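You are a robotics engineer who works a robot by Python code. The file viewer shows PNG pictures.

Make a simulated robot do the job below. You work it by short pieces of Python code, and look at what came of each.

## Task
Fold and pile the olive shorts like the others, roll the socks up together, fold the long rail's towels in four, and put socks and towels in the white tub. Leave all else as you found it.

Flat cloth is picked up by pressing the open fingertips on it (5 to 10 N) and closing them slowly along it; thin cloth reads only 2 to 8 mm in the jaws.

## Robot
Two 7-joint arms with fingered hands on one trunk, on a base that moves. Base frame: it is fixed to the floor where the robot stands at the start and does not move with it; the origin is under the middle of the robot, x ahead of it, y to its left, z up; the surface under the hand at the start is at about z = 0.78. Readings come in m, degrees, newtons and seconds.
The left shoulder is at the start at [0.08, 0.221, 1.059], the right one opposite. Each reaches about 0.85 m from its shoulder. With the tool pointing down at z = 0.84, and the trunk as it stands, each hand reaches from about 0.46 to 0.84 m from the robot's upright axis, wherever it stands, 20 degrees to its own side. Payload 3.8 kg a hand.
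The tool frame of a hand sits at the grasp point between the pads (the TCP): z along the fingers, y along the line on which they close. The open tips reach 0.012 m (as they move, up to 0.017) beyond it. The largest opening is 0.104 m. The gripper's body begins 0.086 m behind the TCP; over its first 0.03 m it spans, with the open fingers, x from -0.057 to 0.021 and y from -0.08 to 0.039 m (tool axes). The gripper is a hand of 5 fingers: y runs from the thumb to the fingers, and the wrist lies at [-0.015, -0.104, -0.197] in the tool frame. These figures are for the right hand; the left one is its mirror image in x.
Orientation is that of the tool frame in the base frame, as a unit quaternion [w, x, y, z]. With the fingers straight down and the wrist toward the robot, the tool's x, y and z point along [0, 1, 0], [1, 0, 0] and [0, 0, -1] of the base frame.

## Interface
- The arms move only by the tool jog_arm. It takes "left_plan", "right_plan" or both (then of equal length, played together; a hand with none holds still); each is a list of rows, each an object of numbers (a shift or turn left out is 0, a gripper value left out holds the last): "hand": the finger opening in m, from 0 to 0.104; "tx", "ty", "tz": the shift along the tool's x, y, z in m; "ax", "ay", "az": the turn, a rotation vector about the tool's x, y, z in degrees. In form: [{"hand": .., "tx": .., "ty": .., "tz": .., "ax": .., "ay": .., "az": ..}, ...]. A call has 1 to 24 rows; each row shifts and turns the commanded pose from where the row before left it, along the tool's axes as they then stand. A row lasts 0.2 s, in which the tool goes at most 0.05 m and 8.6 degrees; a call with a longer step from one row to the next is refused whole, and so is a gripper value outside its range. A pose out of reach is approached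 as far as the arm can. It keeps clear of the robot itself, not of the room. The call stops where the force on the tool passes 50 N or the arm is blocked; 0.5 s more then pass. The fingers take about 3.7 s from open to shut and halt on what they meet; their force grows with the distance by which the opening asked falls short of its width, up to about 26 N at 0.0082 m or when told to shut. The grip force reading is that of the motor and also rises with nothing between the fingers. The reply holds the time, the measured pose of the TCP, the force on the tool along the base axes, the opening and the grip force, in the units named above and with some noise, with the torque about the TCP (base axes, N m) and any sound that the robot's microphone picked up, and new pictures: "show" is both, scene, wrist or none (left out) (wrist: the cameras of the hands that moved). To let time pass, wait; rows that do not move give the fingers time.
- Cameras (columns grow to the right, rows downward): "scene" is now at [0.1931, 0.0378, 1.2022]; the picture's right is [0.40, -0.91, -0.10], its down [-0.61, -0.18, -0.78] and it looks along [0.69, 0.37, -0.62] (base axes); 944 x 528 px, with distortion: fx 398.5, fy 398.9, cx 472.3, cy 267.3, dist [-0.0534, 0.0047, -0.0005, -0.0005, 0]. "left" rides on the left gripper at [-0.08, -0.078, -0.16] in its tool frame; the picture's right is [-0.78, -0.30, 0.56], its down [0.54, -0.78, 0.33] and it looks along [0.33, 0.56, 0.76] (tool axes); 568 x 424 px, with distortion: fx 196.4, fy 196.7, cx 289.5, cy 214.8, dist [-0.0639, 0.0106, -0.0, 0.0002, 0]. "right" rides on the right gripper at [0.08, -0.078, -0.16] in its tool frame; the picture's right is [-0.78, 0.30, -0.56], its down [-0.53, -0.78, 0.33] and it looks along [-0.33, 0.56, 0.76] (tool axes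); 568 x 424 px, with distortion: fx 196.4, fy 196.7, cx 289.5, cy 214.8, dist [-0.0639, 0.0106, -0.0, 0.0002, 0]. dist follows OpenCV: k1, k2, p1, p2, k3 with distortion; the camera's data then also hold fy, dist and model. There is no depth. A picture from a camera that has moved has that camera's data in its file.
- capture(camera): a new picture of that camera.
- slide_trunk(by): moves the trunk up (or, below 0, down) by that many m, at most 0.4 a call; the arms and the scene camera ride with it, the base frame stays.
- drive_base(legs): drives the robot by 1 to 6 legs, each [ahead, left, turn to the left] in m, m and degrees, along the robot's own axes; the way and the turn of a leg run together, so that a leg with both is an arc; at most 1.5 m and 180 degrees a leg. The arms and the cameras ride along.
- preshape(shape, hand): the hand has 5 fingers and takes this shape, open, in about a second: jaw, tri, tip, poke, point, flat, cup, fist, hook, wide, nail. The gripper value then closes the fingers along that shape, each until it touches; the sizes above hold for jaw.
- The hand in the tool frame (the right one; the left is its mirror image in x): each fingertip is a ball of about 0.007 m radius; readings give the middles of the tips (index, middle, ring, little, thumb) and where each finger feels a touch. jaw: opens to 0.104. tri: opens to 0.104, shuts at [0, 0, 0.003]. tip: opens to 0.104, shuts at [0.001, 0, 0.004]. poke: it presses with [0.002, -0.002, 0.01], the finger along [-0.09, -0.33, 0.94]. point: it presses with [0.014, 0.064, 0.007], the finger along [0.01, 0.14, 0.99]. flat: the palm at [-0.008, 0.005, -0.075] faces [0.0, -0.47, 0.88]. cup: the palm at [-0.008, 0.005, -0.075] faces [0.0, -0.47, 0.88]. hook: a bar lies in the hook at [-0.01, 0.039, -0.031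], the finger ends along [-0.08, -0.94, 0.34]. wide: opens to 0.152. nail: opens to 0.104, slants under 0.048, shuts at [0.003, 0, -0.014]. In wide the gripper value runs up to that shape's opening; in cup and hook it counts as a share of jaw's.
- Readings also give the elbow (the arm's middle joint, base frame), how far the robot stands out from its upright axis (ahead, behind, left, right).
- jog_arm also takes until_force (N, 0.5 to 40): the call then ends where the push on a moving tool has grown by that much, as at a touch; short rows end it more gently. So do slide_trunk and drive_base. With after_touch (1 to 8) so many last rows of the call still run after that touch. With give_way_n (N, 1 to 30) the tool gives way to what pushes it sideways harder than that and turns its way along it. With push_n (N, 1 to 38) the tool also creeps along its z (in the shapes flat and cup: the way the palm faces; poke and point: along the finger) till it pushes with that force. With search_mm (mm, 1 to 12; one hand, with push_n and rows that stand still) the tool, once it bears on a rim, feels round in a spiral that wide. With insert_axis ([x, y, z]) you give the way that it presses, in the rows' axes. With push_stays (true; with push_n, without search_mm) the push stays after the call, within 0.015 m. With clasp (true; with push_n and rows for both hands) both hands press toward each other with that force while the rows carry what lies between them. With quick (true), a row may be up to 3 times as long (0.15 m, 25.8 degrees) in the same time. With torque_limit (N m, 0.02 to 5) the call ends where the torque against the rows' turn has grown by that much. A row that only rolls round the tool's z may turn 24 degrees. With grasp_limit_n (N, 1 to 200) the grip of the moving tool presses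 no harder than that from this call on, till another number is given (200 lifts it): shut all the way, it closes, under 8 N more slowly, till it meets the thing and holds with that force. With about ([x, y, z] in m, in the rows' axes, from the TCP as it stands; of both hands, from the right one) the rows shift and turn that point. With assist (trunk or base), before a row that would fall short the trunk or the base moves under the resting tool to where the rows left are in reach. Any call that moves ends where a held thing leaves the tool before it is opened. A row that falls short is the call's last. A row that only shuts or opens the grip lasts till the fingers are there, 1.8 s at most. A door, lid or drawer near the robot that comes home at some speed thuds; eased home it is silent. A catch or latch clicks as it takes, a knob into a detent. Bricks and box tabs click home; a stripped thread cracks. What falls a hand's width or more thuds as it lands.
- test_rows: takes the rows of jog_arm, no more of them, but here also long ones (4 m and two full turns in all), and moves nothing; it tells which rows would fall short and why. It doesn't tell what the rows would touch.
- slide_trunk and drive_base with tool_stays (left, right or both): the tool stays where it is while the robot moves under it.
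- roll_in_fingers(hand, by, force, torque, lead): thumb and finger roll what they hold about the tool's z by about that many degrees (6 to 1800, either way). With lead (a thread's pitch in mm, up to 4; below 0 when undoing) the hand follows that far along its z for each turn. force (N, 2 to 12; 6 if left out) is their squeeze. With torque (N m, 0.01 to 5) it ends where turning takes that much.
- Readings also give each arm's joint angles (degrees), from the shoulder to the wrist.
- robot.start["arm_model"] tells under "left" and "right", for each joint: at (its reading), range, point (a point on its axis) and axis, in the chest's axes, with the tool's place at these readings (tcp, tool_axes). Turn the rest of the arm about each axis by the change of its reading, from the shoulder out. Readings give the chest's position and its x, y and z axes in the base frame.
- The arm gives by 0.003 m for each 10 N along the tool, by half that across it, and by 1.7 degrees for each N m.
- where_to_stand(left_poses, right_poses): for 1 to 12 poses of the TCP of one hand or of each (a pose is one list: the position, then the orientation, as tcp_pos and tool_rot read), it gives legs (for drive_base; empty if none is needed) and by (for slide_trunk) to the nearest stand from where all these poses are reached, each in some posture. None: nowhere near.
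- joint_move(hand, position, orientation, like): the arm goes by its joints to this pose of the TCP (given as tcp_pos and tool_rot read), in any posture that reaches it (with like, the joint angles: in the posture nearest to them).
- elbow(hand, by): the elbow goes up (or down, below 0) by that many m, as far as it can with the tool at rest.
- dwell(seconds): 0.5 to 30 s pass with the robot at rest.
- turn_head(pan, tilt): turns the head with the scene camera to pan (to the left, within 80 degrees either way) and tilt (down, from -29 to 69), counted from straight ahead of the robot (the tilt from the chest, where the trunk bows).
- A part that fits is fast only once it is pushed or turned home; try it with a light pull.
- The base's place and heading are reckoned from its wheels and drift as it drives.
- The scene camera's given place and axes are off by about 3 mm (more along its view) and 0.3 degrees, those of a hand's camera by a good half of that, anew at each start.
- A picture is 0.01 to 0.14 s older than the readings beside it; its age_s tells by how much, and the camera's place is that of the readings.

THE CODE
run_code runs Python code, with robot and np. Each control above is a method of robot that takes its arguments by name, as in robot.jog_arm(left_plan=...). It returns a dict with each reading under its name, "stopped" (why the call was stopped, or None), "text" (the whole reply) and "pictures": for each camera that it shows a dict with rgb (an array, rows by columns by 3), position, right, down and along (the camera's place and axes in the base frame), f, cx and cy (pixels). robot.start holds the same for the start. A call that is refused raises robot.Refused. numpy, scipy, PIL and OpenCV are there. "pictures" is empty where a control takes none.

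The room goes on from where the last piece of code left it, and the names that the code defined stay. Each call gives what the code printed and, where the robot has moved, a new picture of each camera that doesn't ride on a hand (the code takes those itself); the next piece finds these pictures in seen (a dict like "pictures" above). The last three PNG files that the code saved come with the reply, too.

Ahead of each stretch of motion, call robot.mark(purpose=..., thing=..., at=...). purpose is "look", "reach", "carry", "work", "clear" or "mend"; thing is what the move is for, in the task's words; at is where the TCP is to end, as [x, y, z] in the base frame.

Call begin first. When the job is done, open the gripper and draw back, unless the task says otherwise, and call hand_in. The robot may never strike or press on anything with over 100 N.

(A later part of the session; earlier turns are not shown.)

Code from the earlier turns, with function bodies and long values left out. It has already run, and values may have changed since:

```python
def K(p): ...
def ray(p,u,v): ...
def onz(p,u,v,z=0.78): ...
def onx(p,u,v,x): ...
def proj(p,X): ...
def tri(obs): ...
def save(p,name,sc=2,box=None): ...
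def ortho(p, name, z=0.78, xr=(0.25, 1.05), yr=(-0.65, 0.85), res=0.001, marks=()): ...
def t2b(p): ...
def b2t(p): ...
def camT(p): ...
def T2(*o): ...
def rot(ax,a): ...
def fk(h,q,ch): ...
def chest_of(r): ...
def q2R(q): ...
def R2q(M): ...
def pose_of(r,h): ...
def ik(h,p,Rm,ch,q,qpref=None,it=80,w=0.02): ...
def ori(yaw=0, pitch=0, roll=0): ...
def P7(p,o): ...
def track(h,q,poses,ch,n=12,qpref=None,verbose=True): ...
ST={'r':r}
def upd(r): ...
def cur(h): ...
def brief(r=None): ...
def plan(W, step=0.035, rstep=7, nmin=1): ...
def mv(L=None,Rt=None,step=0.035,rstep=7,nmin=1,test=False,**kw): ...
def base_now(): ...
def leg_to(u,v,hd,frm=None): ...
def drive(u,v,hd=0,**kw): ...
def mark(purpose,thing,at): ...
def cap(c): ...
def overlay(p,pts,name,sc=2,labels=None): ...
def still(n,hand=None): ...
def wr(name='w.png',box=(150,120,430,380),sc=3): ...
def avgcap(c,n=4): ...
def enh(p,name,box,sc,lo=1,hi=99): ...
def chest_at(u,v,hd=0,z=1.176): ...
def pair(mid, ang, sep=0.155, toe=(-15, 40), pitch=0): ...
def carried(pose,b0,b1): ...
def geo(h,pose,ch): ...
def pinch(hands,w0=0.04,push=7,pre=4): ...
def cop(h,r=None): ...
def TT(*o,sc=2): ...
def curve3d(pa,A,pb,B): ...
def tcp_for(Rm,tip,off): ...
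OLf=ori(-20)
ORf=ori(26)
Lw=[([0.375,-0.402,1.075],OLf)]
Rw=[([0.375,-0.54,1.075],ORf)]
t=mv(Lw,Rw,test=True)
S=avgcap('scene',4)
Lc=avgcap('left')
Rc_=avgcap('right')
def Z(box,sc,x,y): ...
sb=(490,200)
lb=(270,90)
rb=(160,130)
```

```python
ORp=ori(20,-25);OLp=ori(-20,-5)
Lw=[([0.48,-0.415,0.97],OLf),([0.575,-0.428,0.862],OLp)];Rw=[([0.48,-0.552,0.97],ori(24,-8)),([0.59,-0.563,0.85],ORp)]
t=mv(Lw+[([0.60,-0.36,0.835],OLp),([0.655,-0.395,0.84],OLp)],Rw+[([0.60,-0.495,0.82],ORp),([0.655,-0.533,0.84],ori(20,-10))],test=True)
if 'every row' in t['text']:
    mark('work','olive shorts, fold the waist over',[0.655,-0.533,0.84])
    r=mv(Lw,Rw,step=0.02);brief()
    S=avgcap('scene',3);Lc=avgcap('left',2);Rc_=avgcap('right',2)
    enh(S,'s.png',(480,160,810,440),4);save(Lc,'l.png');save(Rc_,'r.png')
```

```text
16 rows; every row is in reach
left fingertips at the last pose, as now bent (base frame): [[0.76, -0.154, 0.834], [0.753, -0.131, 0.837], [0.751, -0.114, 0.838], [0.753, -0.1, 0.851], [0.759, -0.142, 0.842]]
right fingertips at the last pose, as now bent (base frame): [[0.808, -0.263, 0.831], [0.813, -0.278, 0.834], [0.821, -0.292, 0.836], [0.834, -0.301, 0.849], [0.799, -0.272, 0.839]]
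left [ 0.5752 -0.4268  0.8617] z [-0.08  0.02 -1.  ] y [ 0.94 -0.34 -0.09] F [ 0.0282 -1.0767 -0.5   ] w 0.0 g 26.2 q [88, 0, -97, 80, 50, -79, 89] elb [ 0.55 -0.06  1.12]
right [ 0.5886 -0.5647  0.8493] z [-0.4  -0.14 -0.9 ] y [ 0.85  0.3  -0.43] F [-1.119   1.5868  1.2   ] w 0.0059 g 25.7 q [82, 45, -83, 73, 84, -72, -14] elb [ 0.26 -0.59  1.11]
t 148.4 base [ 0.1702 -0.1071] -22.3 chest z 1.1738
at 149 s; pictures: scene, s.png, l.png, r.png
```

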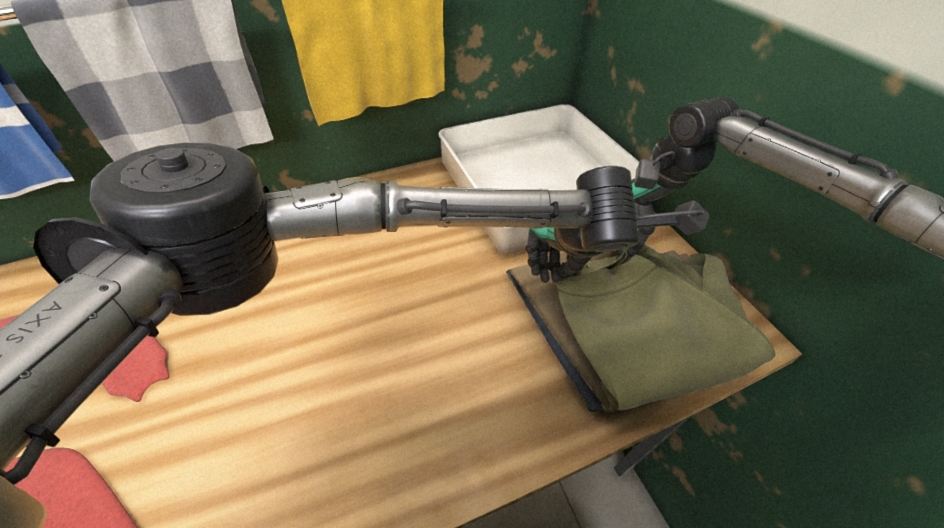

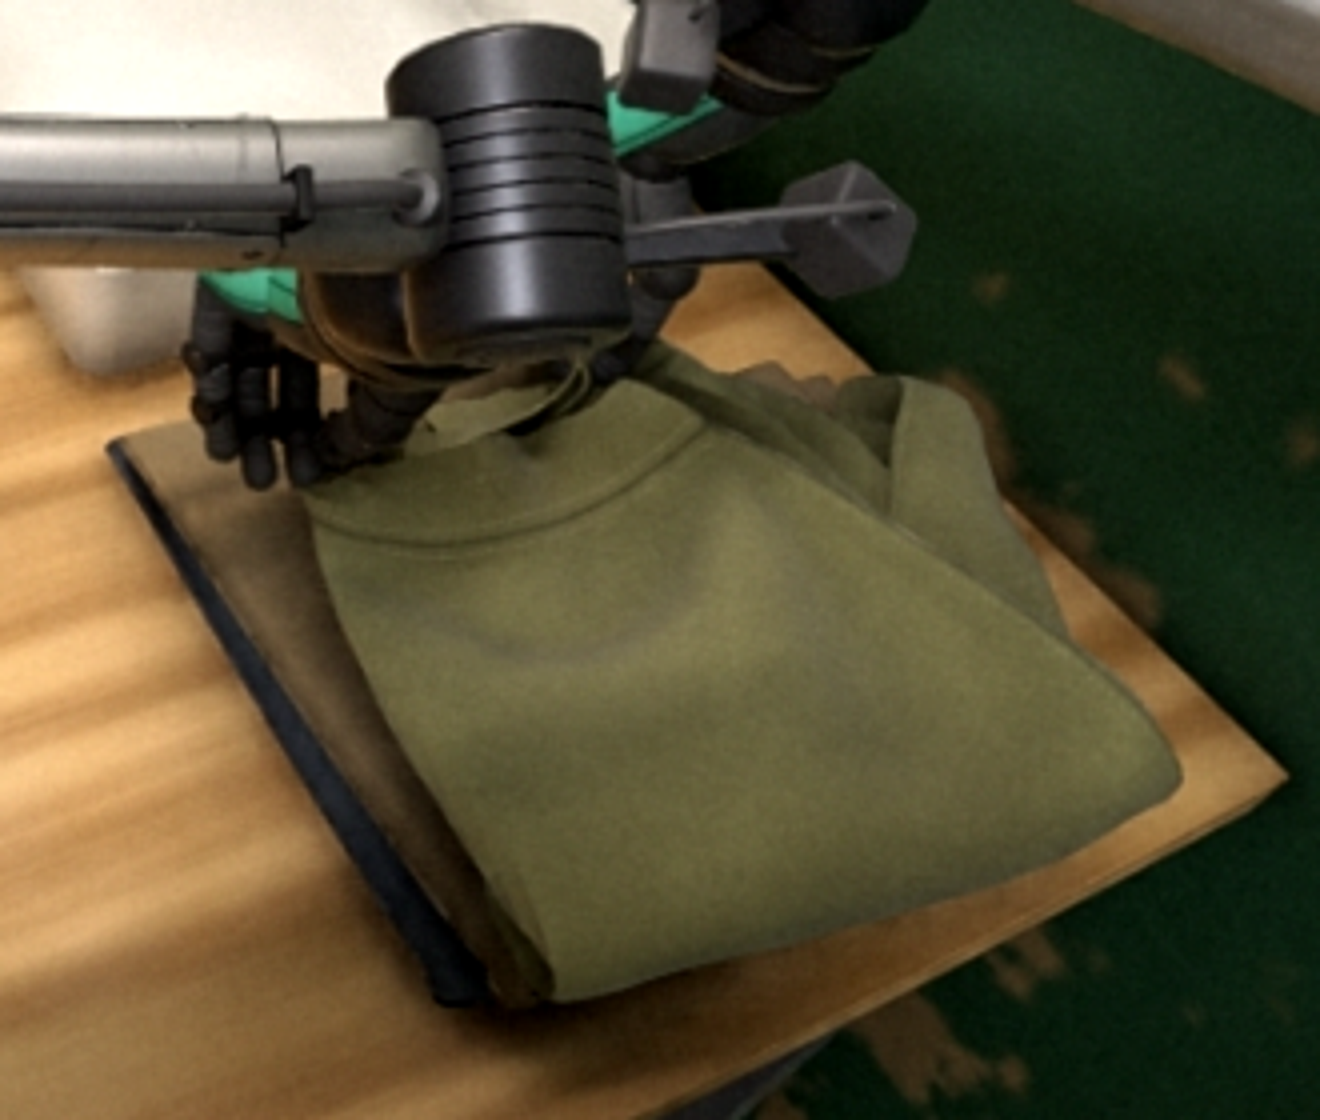

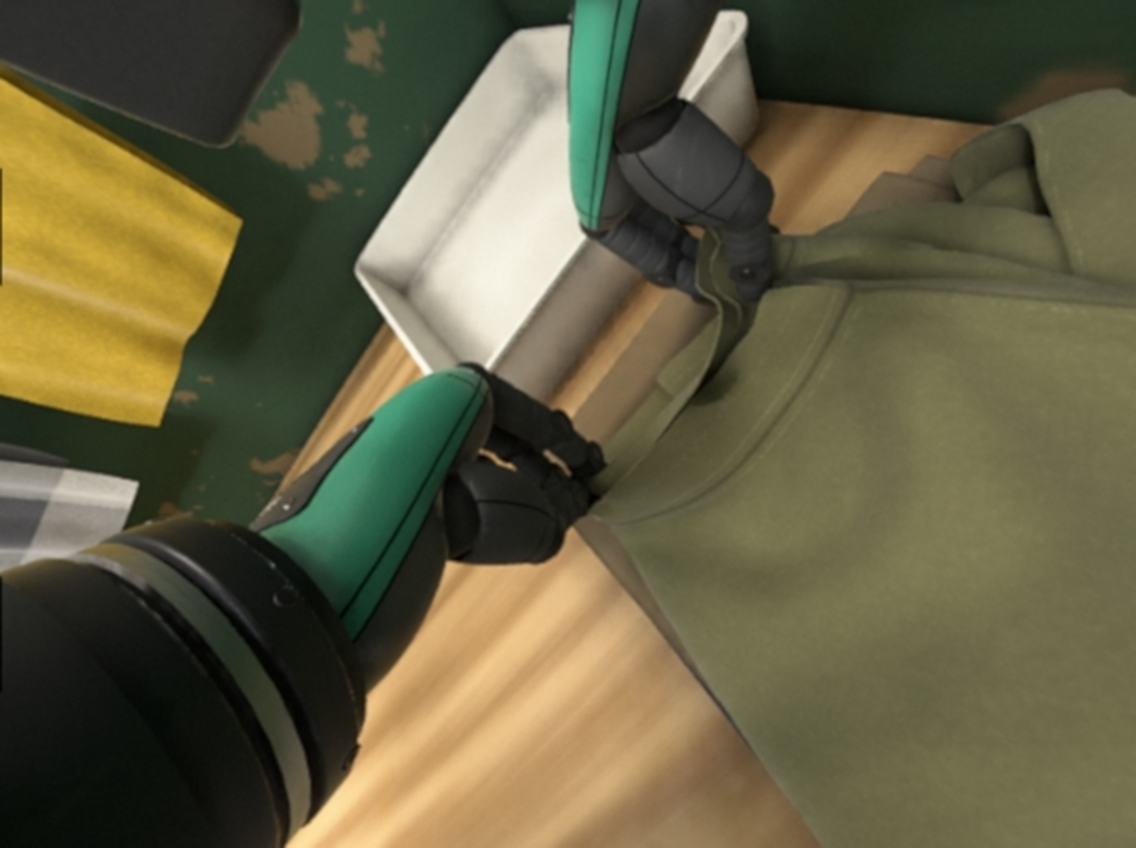

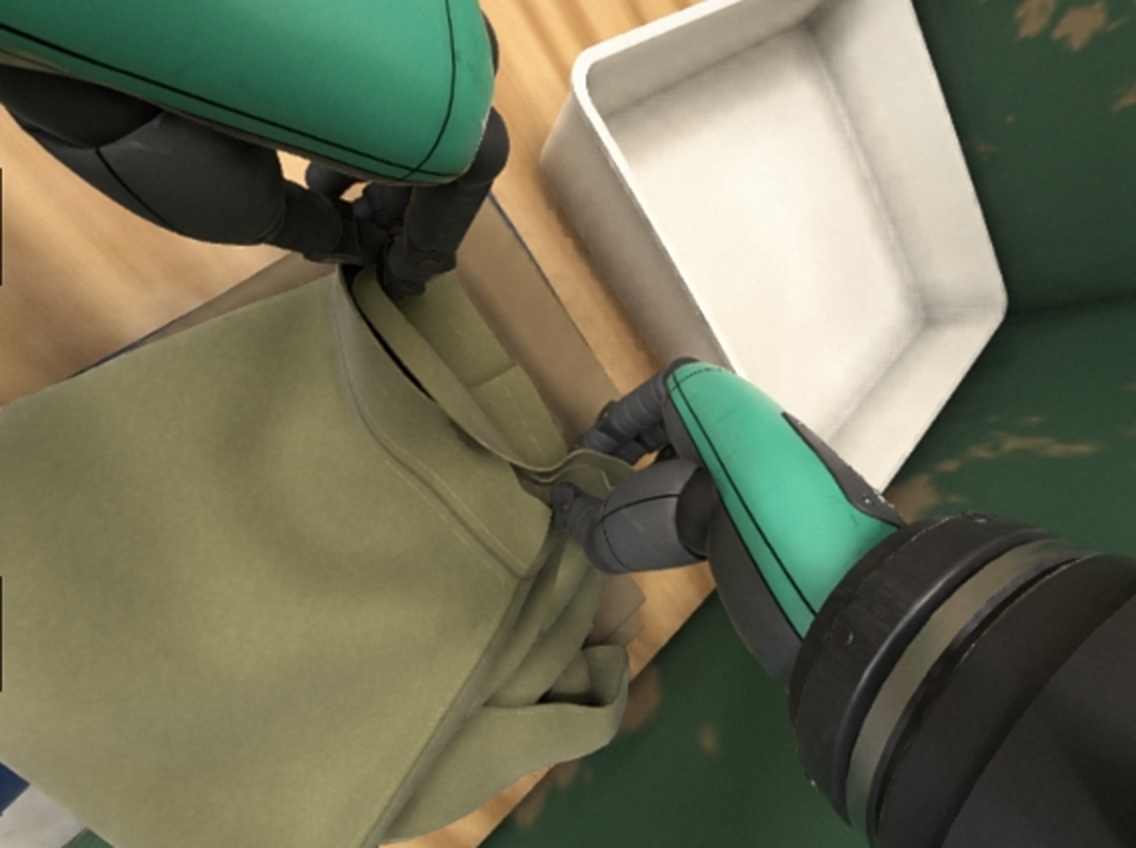

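```python
mark('mend','olive shorts, top leg',[0.59,-0.49,0.825])
r=mv([([0.575,-0.418,0.855],OLp)],[([0.588,-0.552,0.845],ORp)]);brief()
r=mv([([0.575,-0.418,0.84],OLp)],[([0.588,-0.552,0.812],ORp)],step=0.004,until_force=2.0);brief()
Lc=avgcap('left',2);Rc_=avgcap('right',2)
enh(Lc,'l.png',(270,60,540,300),4.5);enh(Rc_,'r.png',(150,110,400,400),4)
```

```text
left [ 0.5748 -0.4173  0.8552] z [-0.08  0.03 -1.  ] y [ 0.94 -0.34 -0.08] F [-0.09   -0.8197  0.    ] w 0.0 g 26.3 q [87, 1, -98, 82, 49, -80, 90] elb [ 0.55 -0.05  1.12]
right [ 0.5882 -0.5524  0.8449] z [-0.39 -0.15 -0.91] y [ 0.85  0.31 -0.42] F [-0.3854 -0.1773  0.9   ] w 0.0059 g 25.8 q [81, 45, -83, 76, 83, -71, -12] elb [ 0.26 -0.59  1.11]
t 149.9 base [ 0.1702 -0.1072] -22.3 chest z 1.1738
STOPPED: stopped in row 5 (right hand): the force on the tool changed by as much as was asked; the commanded pose now lies on the row's line, as far along as the tool got
left [ 0.575  -0.418   0.8493] z [-0.08  0.03 -1.  ] y [ 0.94 -0.34 -0.08] F [ 0.0385 -0.7606 -0.1   ] w 0.0 g 25.9 q [87, 1, -98, 81, 48, -79, 90] elb [ 0.55 -0.05  1.11]
right [ 0.5884 -0.5517  0.8328] z [-0.39 -0.15 -0.91] y [ 0.85  0.31 -0.42] F [0.5833 0.424  2.7   ] w 0.0056 g 26.2 q [80, 45, -83, 75, 82, -70, -12] elb [ 0.26 -0.59  1.11]
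t 151.4 base [ 0.1702 -0.1072] -22.3 chest z 1.1738
at 151 s; pictures: scene, l.png, r.png
```

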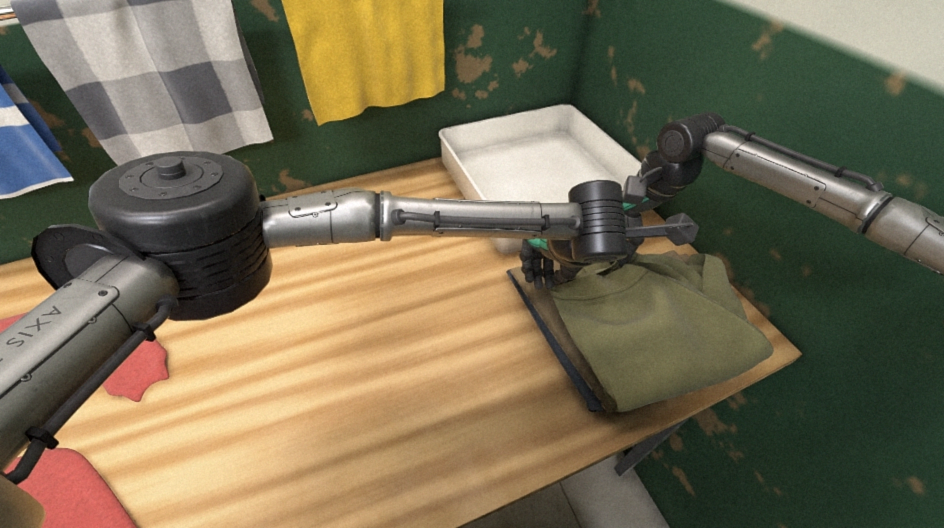

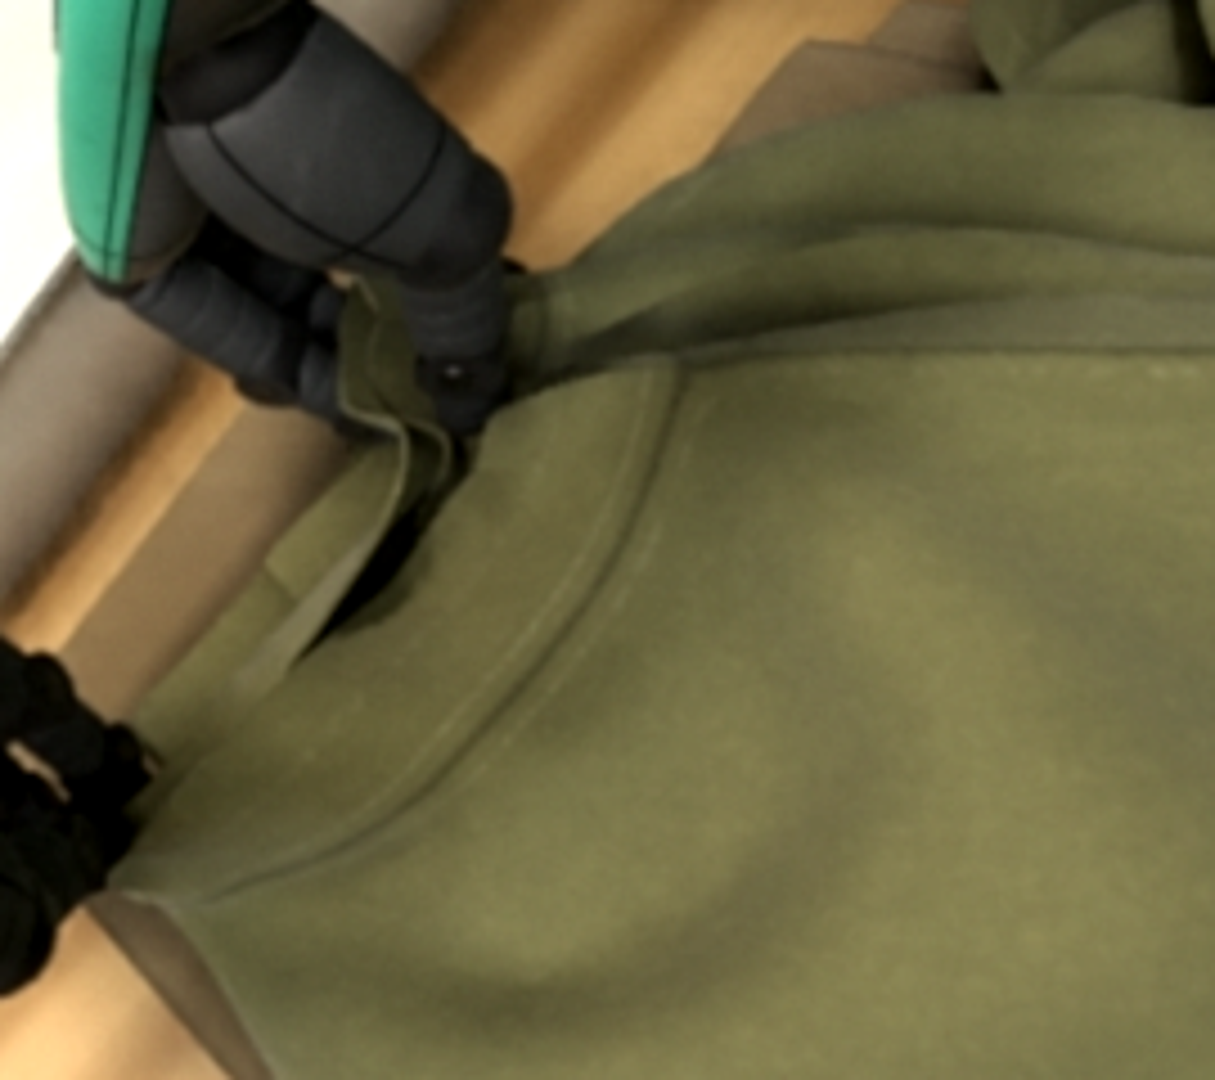

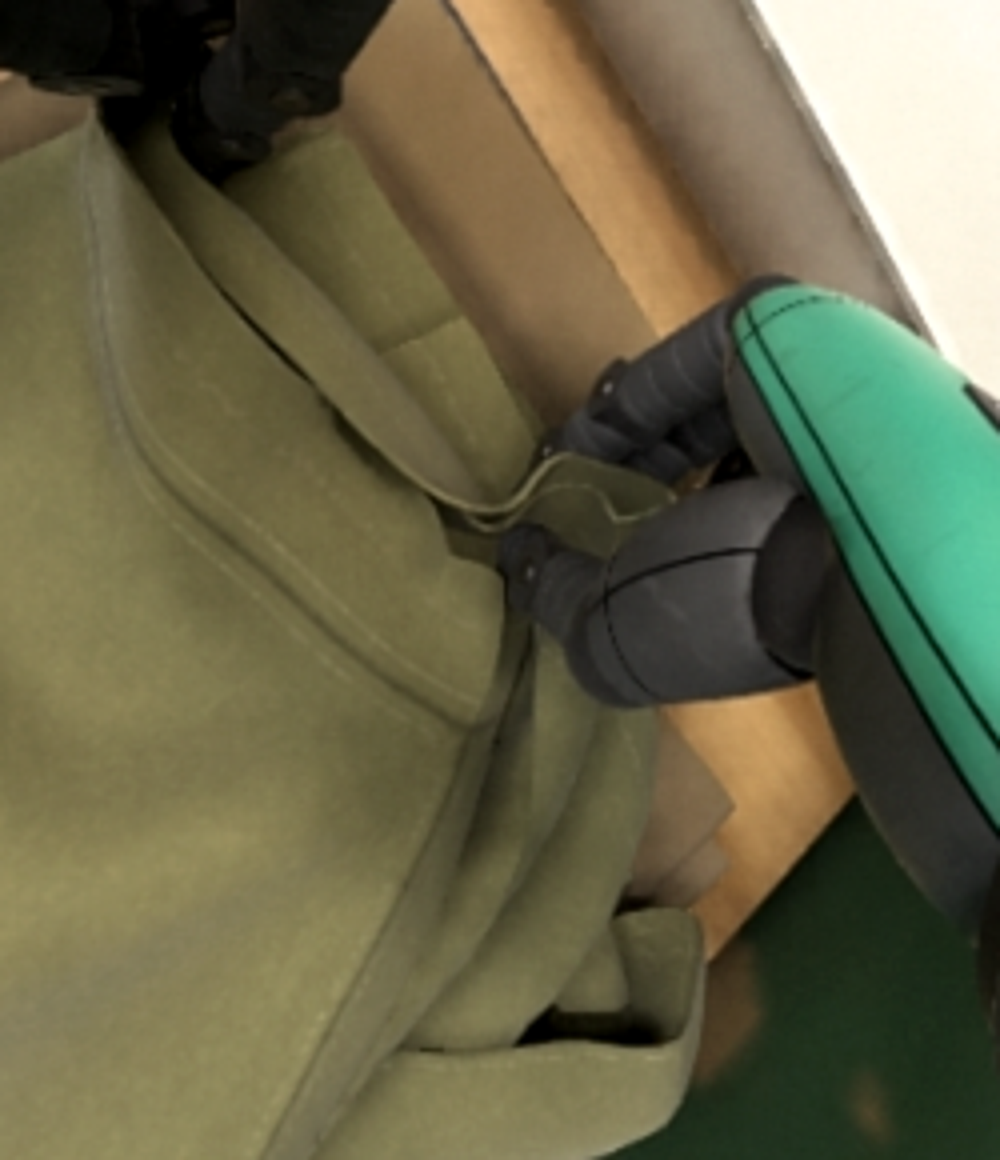

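```python
r=mv([([0.60,-0.362,0.85],OLp)],[([0.618,-0.492,0.8315],ORp)],step=0.008);brief()
S=avgcap('scene',3);Lc=avgcap('left',2);Rc_=avgcap('right',2)
enh(S,'s.png',(480,160,810,440),4);save(Lc,'l.png');save(Rc_,'r.png')
```

```text
left [ 0.5998 -0.3618  0.85  ] z [-0.09  0.03 -1.  ] y [ 0.94 -0.34 -0.09] F [-0.6977 -1.0214 -0.2   ] w 0.0 g 25.6 q [87, 13, -98, 92, 48, -79, 89] elb [0.57 0.   1.12]
right [ 0.6178 -0.492   0.8315] z [-0.4  -0.14 -0.91] y [ 0.85  0.31 -0.42] F [-0.2917 -0.212   1.6   ] w 0.0056 g 26.0 q [80, 36, -83, 73, 80, -71, -6] elb [ 0.29 -0.56  1.1 ]
t 153.7 base [ 0.1702 -0.1071] -22.3 chest z 1.1738
at 154 s; pictures: scene, s.png, l.png, r.png
```

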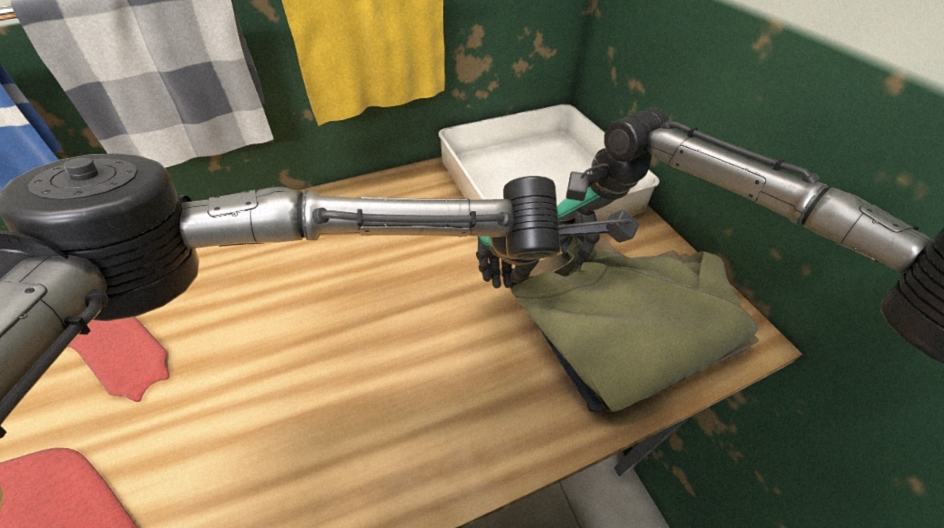

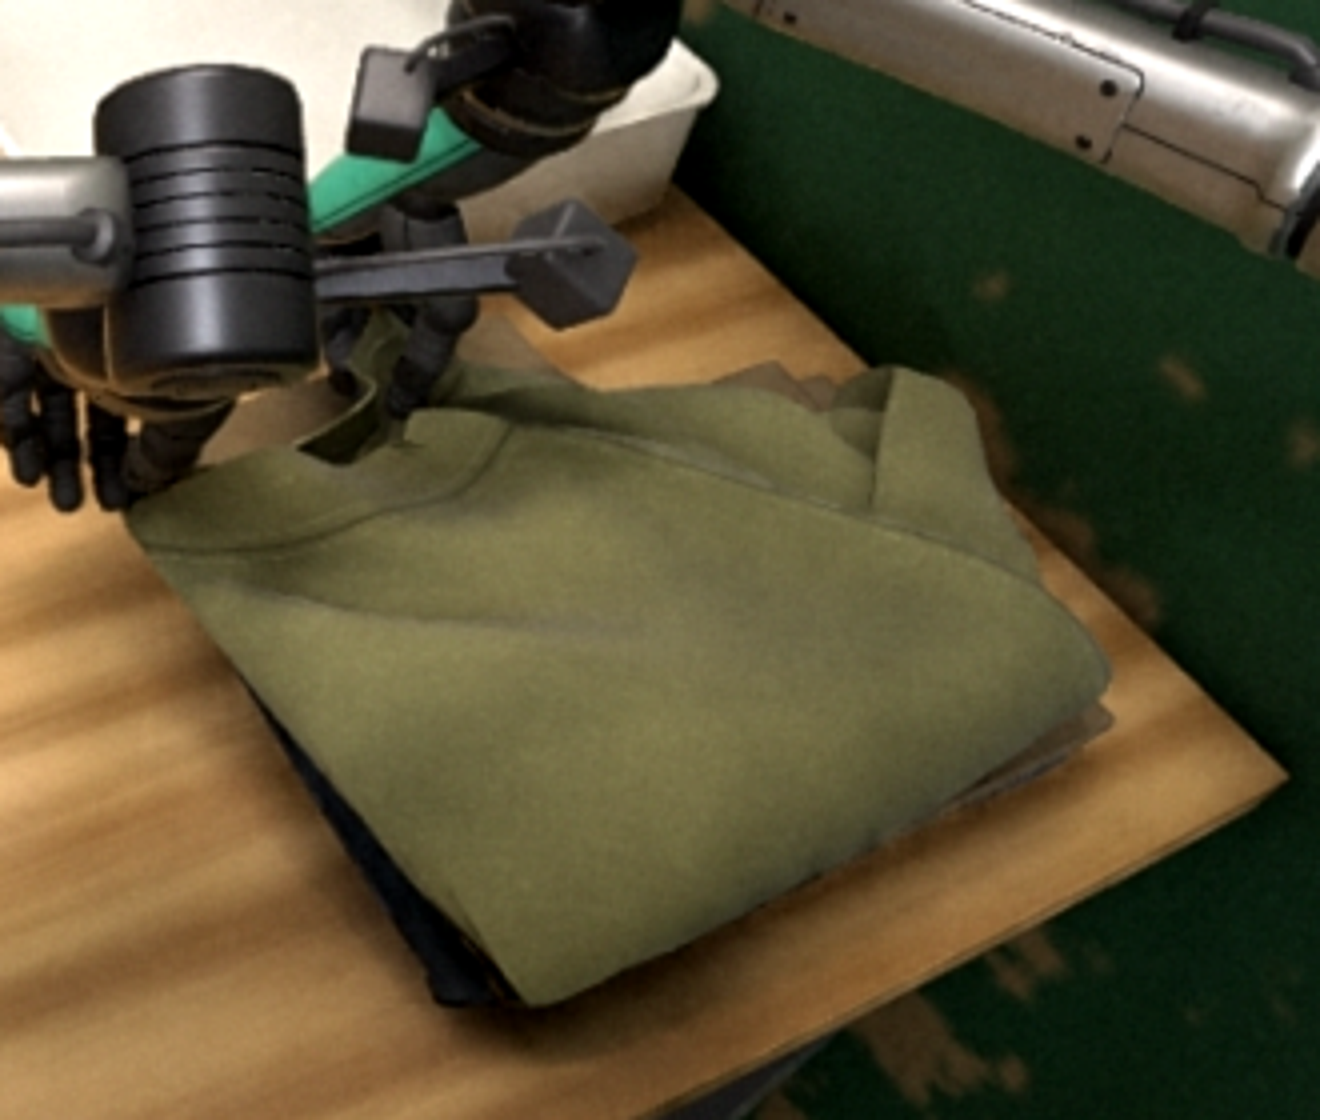

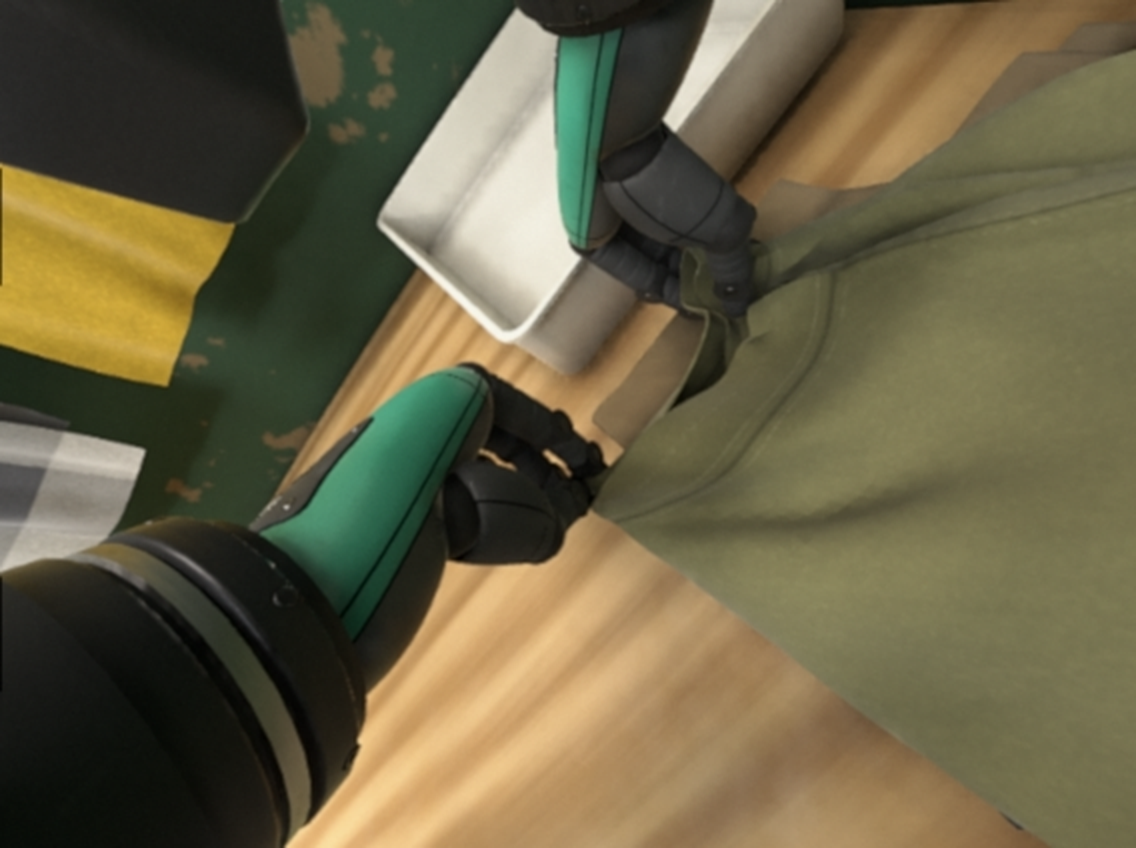

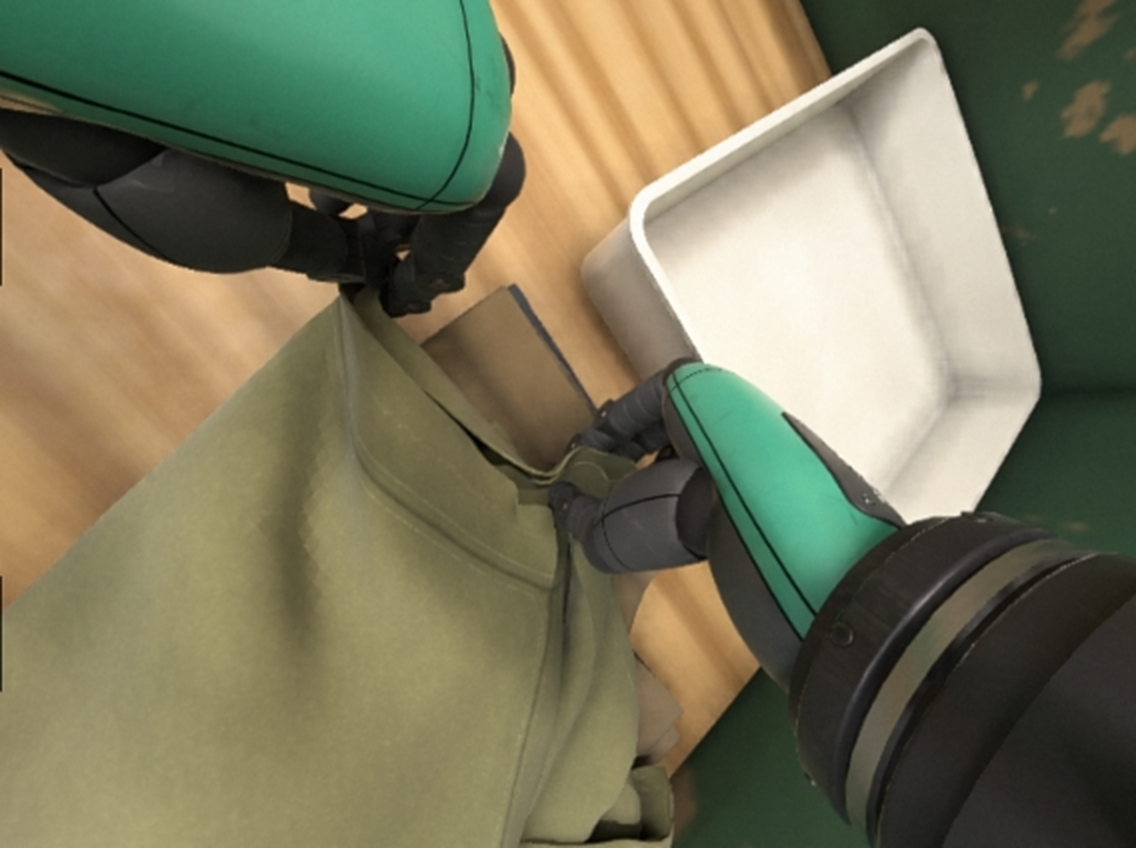

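```python
mark('mend','olive shorts, take off the pile',[0.56,-0.40,1.31])
Lw=[([0.54,-0.385,0.93],OLf),([0.47,-0.40,1.08],OLf),([0.52,-0.40,1.22],OLf),([0.56,-0.39,1.325],OLf)]
Rw=[([0.545,-0.521,0.925],ori(24,-12)),([0.47,-0.537,1.08],ORf),([0.52,-0.537,1.22],ORf),([0.56,-0.527,1.325],ORf)]
t=mv(Lw,Rw,test=True)
if 'every row' in t['text']:
    r=mv(Lw,Rw,step=0.026);brief()
    if not r['stopped']:
        r=drive(0.05,-0.03,0);brief()
```

```text
18 rows; every row is in reach
left fingertips at the last pose, as now bent (base frame): [[0.669, -0.182, 1.32], [0.662, -0.16, 1.323], [0.66, -0.143, 1.324], [0.661, -0.128, 1.337], [0.667, -0.17, 1.328]]
right fingertips at the last pose, as now bent (base frame): [[0.716, -0.284, 1.32], [0.723, -0.3, 1.322], [0.733, -0.313, 1.324], [0.745, -0.322, 1.337], [0.707, -0.295, 1.326]]
left [ 0.5585 -0.3873  1.3242] z [-0. -0. -1.] y [ 0.94 -0.34  0.  ] F [-0.1632 -0.1529 -0.7   ] w 0.0 g 26.6 q [141, -3, -84, 58, 92, -100, 64] elb [ 0.47 -0.04  1.37]
right [ 0.5622 -0.5254  1.3247] z [-0.01 -0.   -1.  ] y [ 0.9   0.44 -0.01] F [-0.8685  0.5345 -1.6   ] w 0.0053 g 25.8 q [121, 41, -62, 63, 101, -103, -15] elb [ 0.25 -0.57  1.28]
t 158.8 base [ 0.1702 -0.1071] -22.3 chest z 1.1738
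left [ 0.5161 -0.1408  1.3235] z [ 0. -0. -1.] y [1.   0.04 0.  ] F [ 0.1182 -0.257  -0.8   ] w 0.0 g 25.5 q [141, -3, -84, 59, 92, -100, 64] elb [0.3  0.14 1.37]
right [ 0.5722 -0.267   1.3242] z [-0.   -0.01 -1.  ] y [ 0.67  0.75 -0.01] F [-0.3405  0.2326 -2.    ] w 0.0017 g 26.3 q [121, 41, -62, 63, 101, -103, -15] elb [ 0.3  -0.43  1.28]
t 161.0 base [ 0.0486 -0.0366] -0.3 chest z 1.1738
at 161 s; pictures: scene
```

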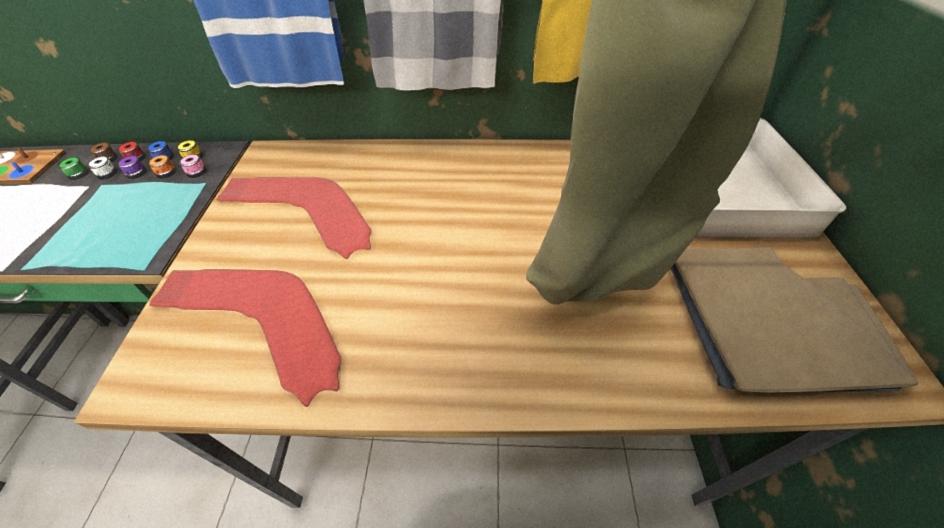

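```python
def PW(lst,sep=0.136):
    ps=[pair(m,a,sep,toe,p) for m,a,toe,p in lst];return [p[0] for p in ps],[p[1] for p in ps]
Lw,Rw=PW([([0.70,-0.10,1.31],8,(-20,26),15),([0.785,-0.06,1.275],0,(-20,26),28),([0.70,-0.06,1.195],0,(-20,26),18),([0.60,-0.055,1.11],0,(-22,26),8)])
L2,R2=PW([([0.50,-0.05,1.0],0,(-25,30),0),([0.36,-0.05,0.83],0,(-40,45),0)])
t=mv(Lw,Rw,test=True);t2=mv(Lw+L2,Rw+R2,test=True,step=0.05,rstep=8.5)
if 'every row' in t['text']:
    mark('mend','olive shorts, lay out flat',[0.36,0.02,0.83])
    r=mv(Lw,Rw,step=0.02);brief()
```

```text
18 rows; every row is in reach
left fingertips at the last pose, as now bent (base frame): [[0.567, 0.208, 1.107], [0.561, 0.231, 1.109], [0.559, 0.248, 1.11], [0.559, 0.262, 1.123], [0.566, 0.22, 1.115]]
right fingertips at the last pose, as now bent (base frame): [[0.608, 0.111, 1.106], [0.616, 0.089, 1.108], [0.627, 0.077, 1.111], [0.637, 0.066, 1.123], [0.603, 0.098, 1.112]]
22 rows; every row is in reach
left fingertips at the last pose, as now bent (base frame): [[0.337, 0.127, 0.825], [0.338, 0.151, 0.828], [0.342, 0.168, 0.829], [0.347, 0.181, 0.842], [0.34, 0.139, 0.833]]
right fingertips at the last pose, as now bent (base frame): [[0.376, 0.031, 0.824], [0.391, 0.013, 0.827], [0.405, 0.006, 0.83], [0.419, 0.0, 0.842], [0.375, 0.018, 0.831]]
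left [0.5993 0.0141 1.1106] z [ 0.13 -0.05 -0.99] y [ 0.92 -0.37  0.14] F [-0.0591  0.1285 -0.6   ] w 0.0 g 26.1 q [118, 41, -94, 105, 76, -62, 49] elb [0.31 0.36 1.25]
right [ 0.5996 -0.1227  1.1099] z [ 0.13  0.06 -0.99] y [0.89 0.44 0.14] F [ 0.045   0.4098 -0.8   ] w 0.0011 g 25.9 q [101, 48, -75, 107, 73, -69, 35] elb [ 0.31 -0.45  1.19]
t 172.2 base [ 0.0488 -0.0367] -0.3 chest z 1.1754
at 172 s; pictures: scene
```

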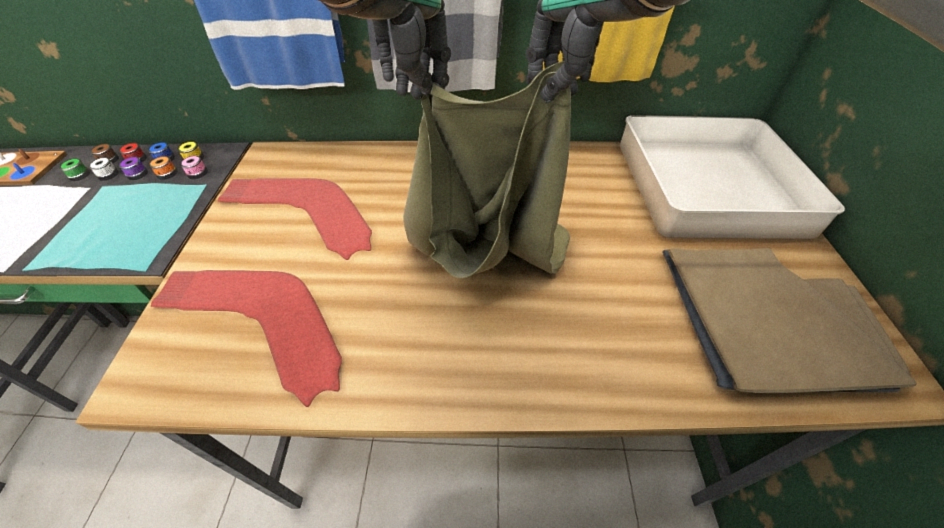

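```python
S=avgcap('scene',4);Lc=avgcap('left',2);Rc_=avgcap('right',2)
enh(S,'s.png',(370,40,620,310),5);enh(Lc,'l.png',(270,80,540,360),4);enh(Rc_,'r.png',(100,110,380,390),4)
```

```text
at 173 s; pictures: s.png, l.png, r.png
```

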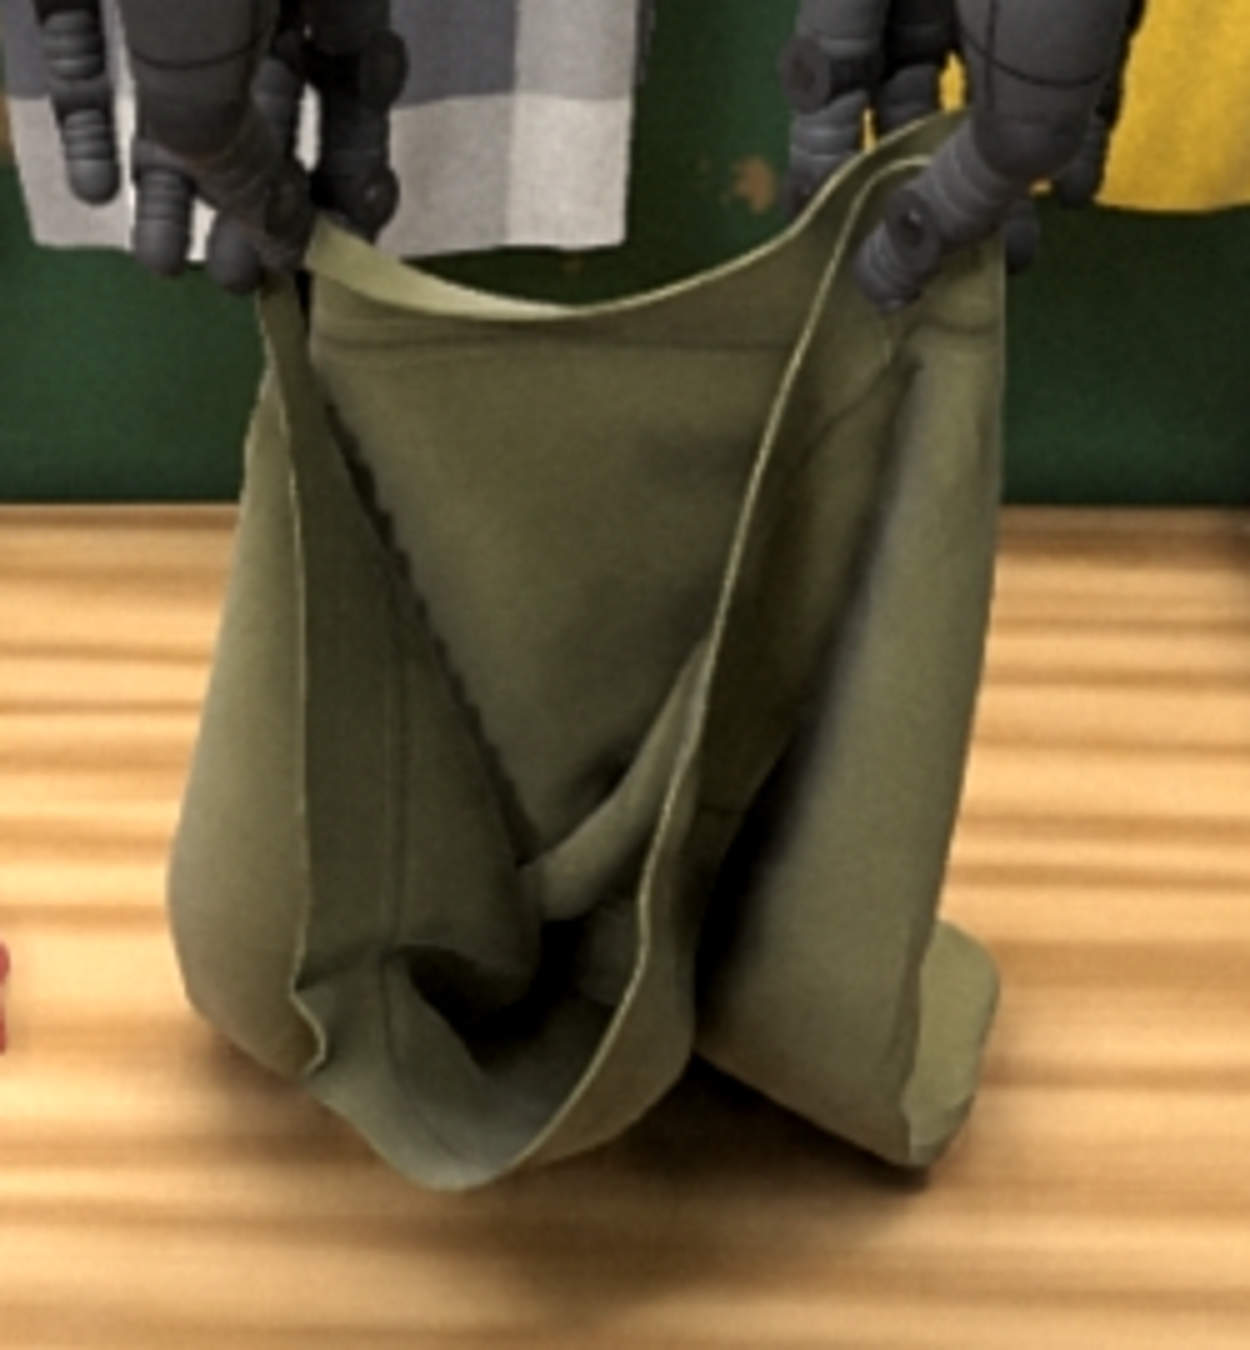

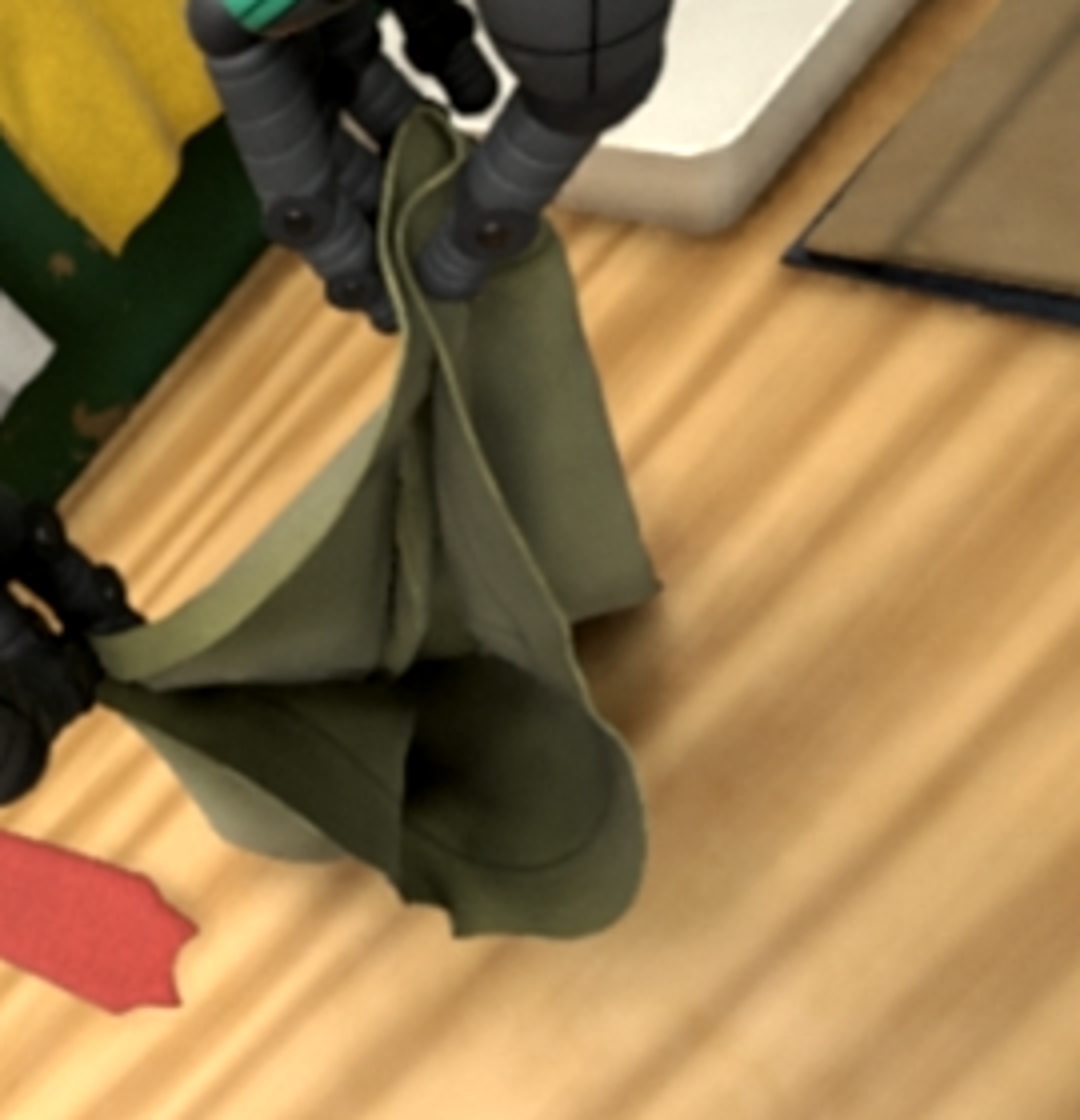

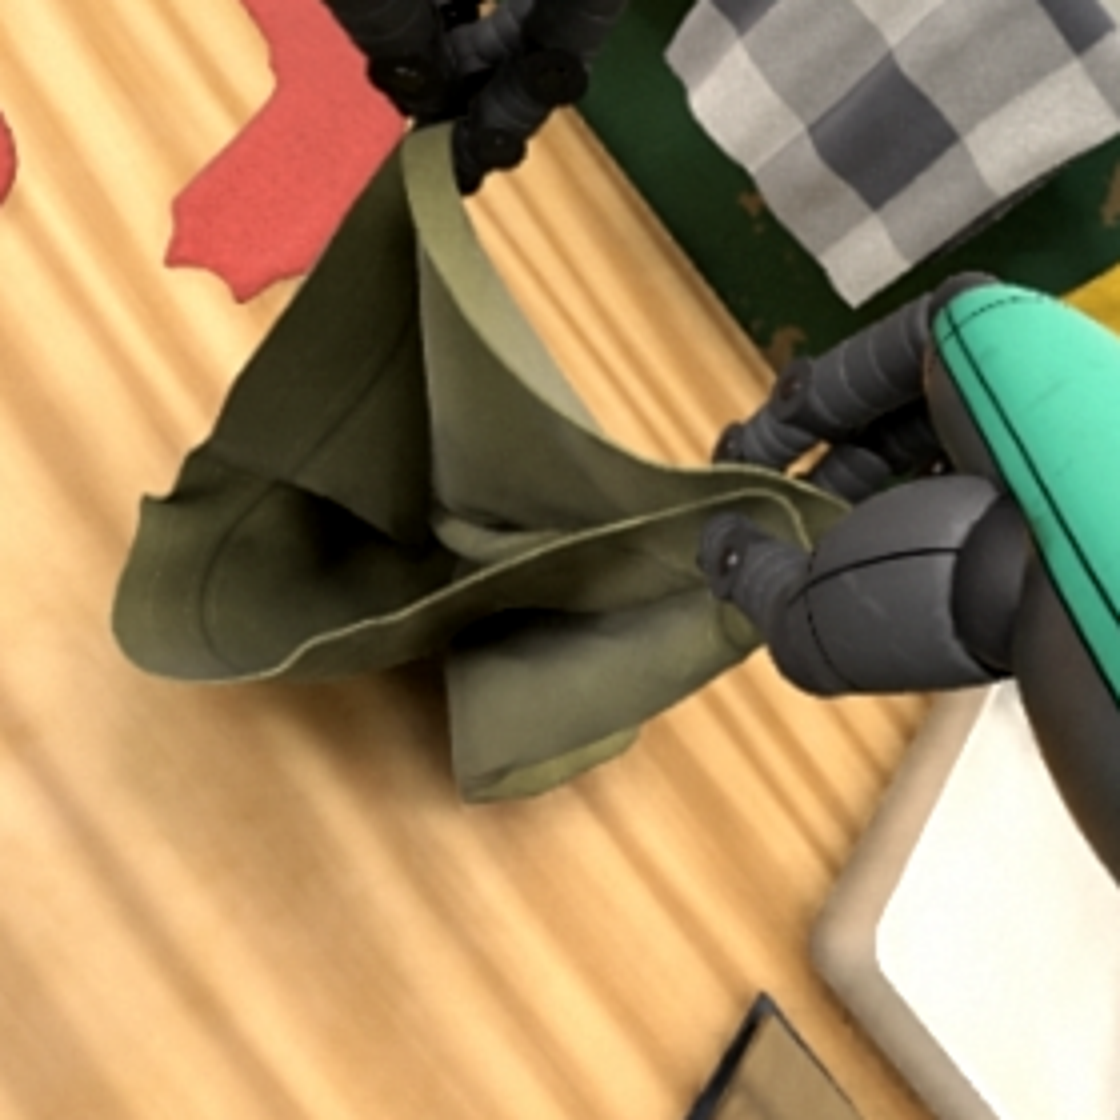

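```python
print("B'");TT((S,*Z((370,40),5,295,990)),(Lc,*Z((270,80),4,402,895)),(Rc_,*Z((100,110),4,190,455)))
Lw,Rw=PW([([0.54,-0.07,0.99],0,(-22,26),0),([0.50,-0.14,0.90],0,(-22,26),0),([0.49,-0.205,0.845],0,(-22,26),0)])
t=mv(Lw,Rw,test=True)
if 'every row' in t['text']:
    mark('mend','olive shorts, open the waist',[0.49,-0.14,0.845])
    r=mv(Lw,Rw,step=0.02);brief()
    S=avgcap('scene',3);enh(S,'s.png',(330,150,700,450),4);save(cap('left'),'l.png');save(cap('right'),'r.png')
```

```text
B'
   [0.5681 0.0224 0.9233] [[1.4, -0.1], [-0.1, 2.0], [1.2, -0.2]]
11 rows; every row is in reach
left fingertips at the last pose, as now bent (base frame): [[0.517, 0.03, 0.84], [0.51, 0.053, 0.843], [0.509, 0.07, 0.844], [0.51, 0.084, 0.857], [0.515, 0.042, 0.848]]
right fingertips at the last pose, as now bent (base frame): [[0.556, -0.07, 0.84], [0.565, -0.091, 0.843], [0.576, -0.103, 0.846], [0.587, -0.113, 0.858], [0.552, -0.082, 0.847]]
left [ 0.4897 -0.1366  0.8449] z [ 0. -0. -1.] y [ 0.93 -0.37  0.  ] F [0.1632 0.1529 0.    ] w 0.0 g 25.7 q [94, 14, -108, 104, 43, -64, 86] elb [0.38 0.23 1.15]
right [ 0.4883 -0.2737  0.8453] z [-0. -0. -1.] y [ 0.9   0.44 -0.  ] F [ 0.1144  0.5974 -0.3   ] w 0.0011 g 25.8 q [75, 81, -90, 124, 57, -40, 30] elb [ 0.16 -0.54  1.14]
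t 177.5 base [ 0.0488 -0.0367] -0.3 chest z 1.173
at 178 s; pictures: scene, s.png, l.png, r.png
```

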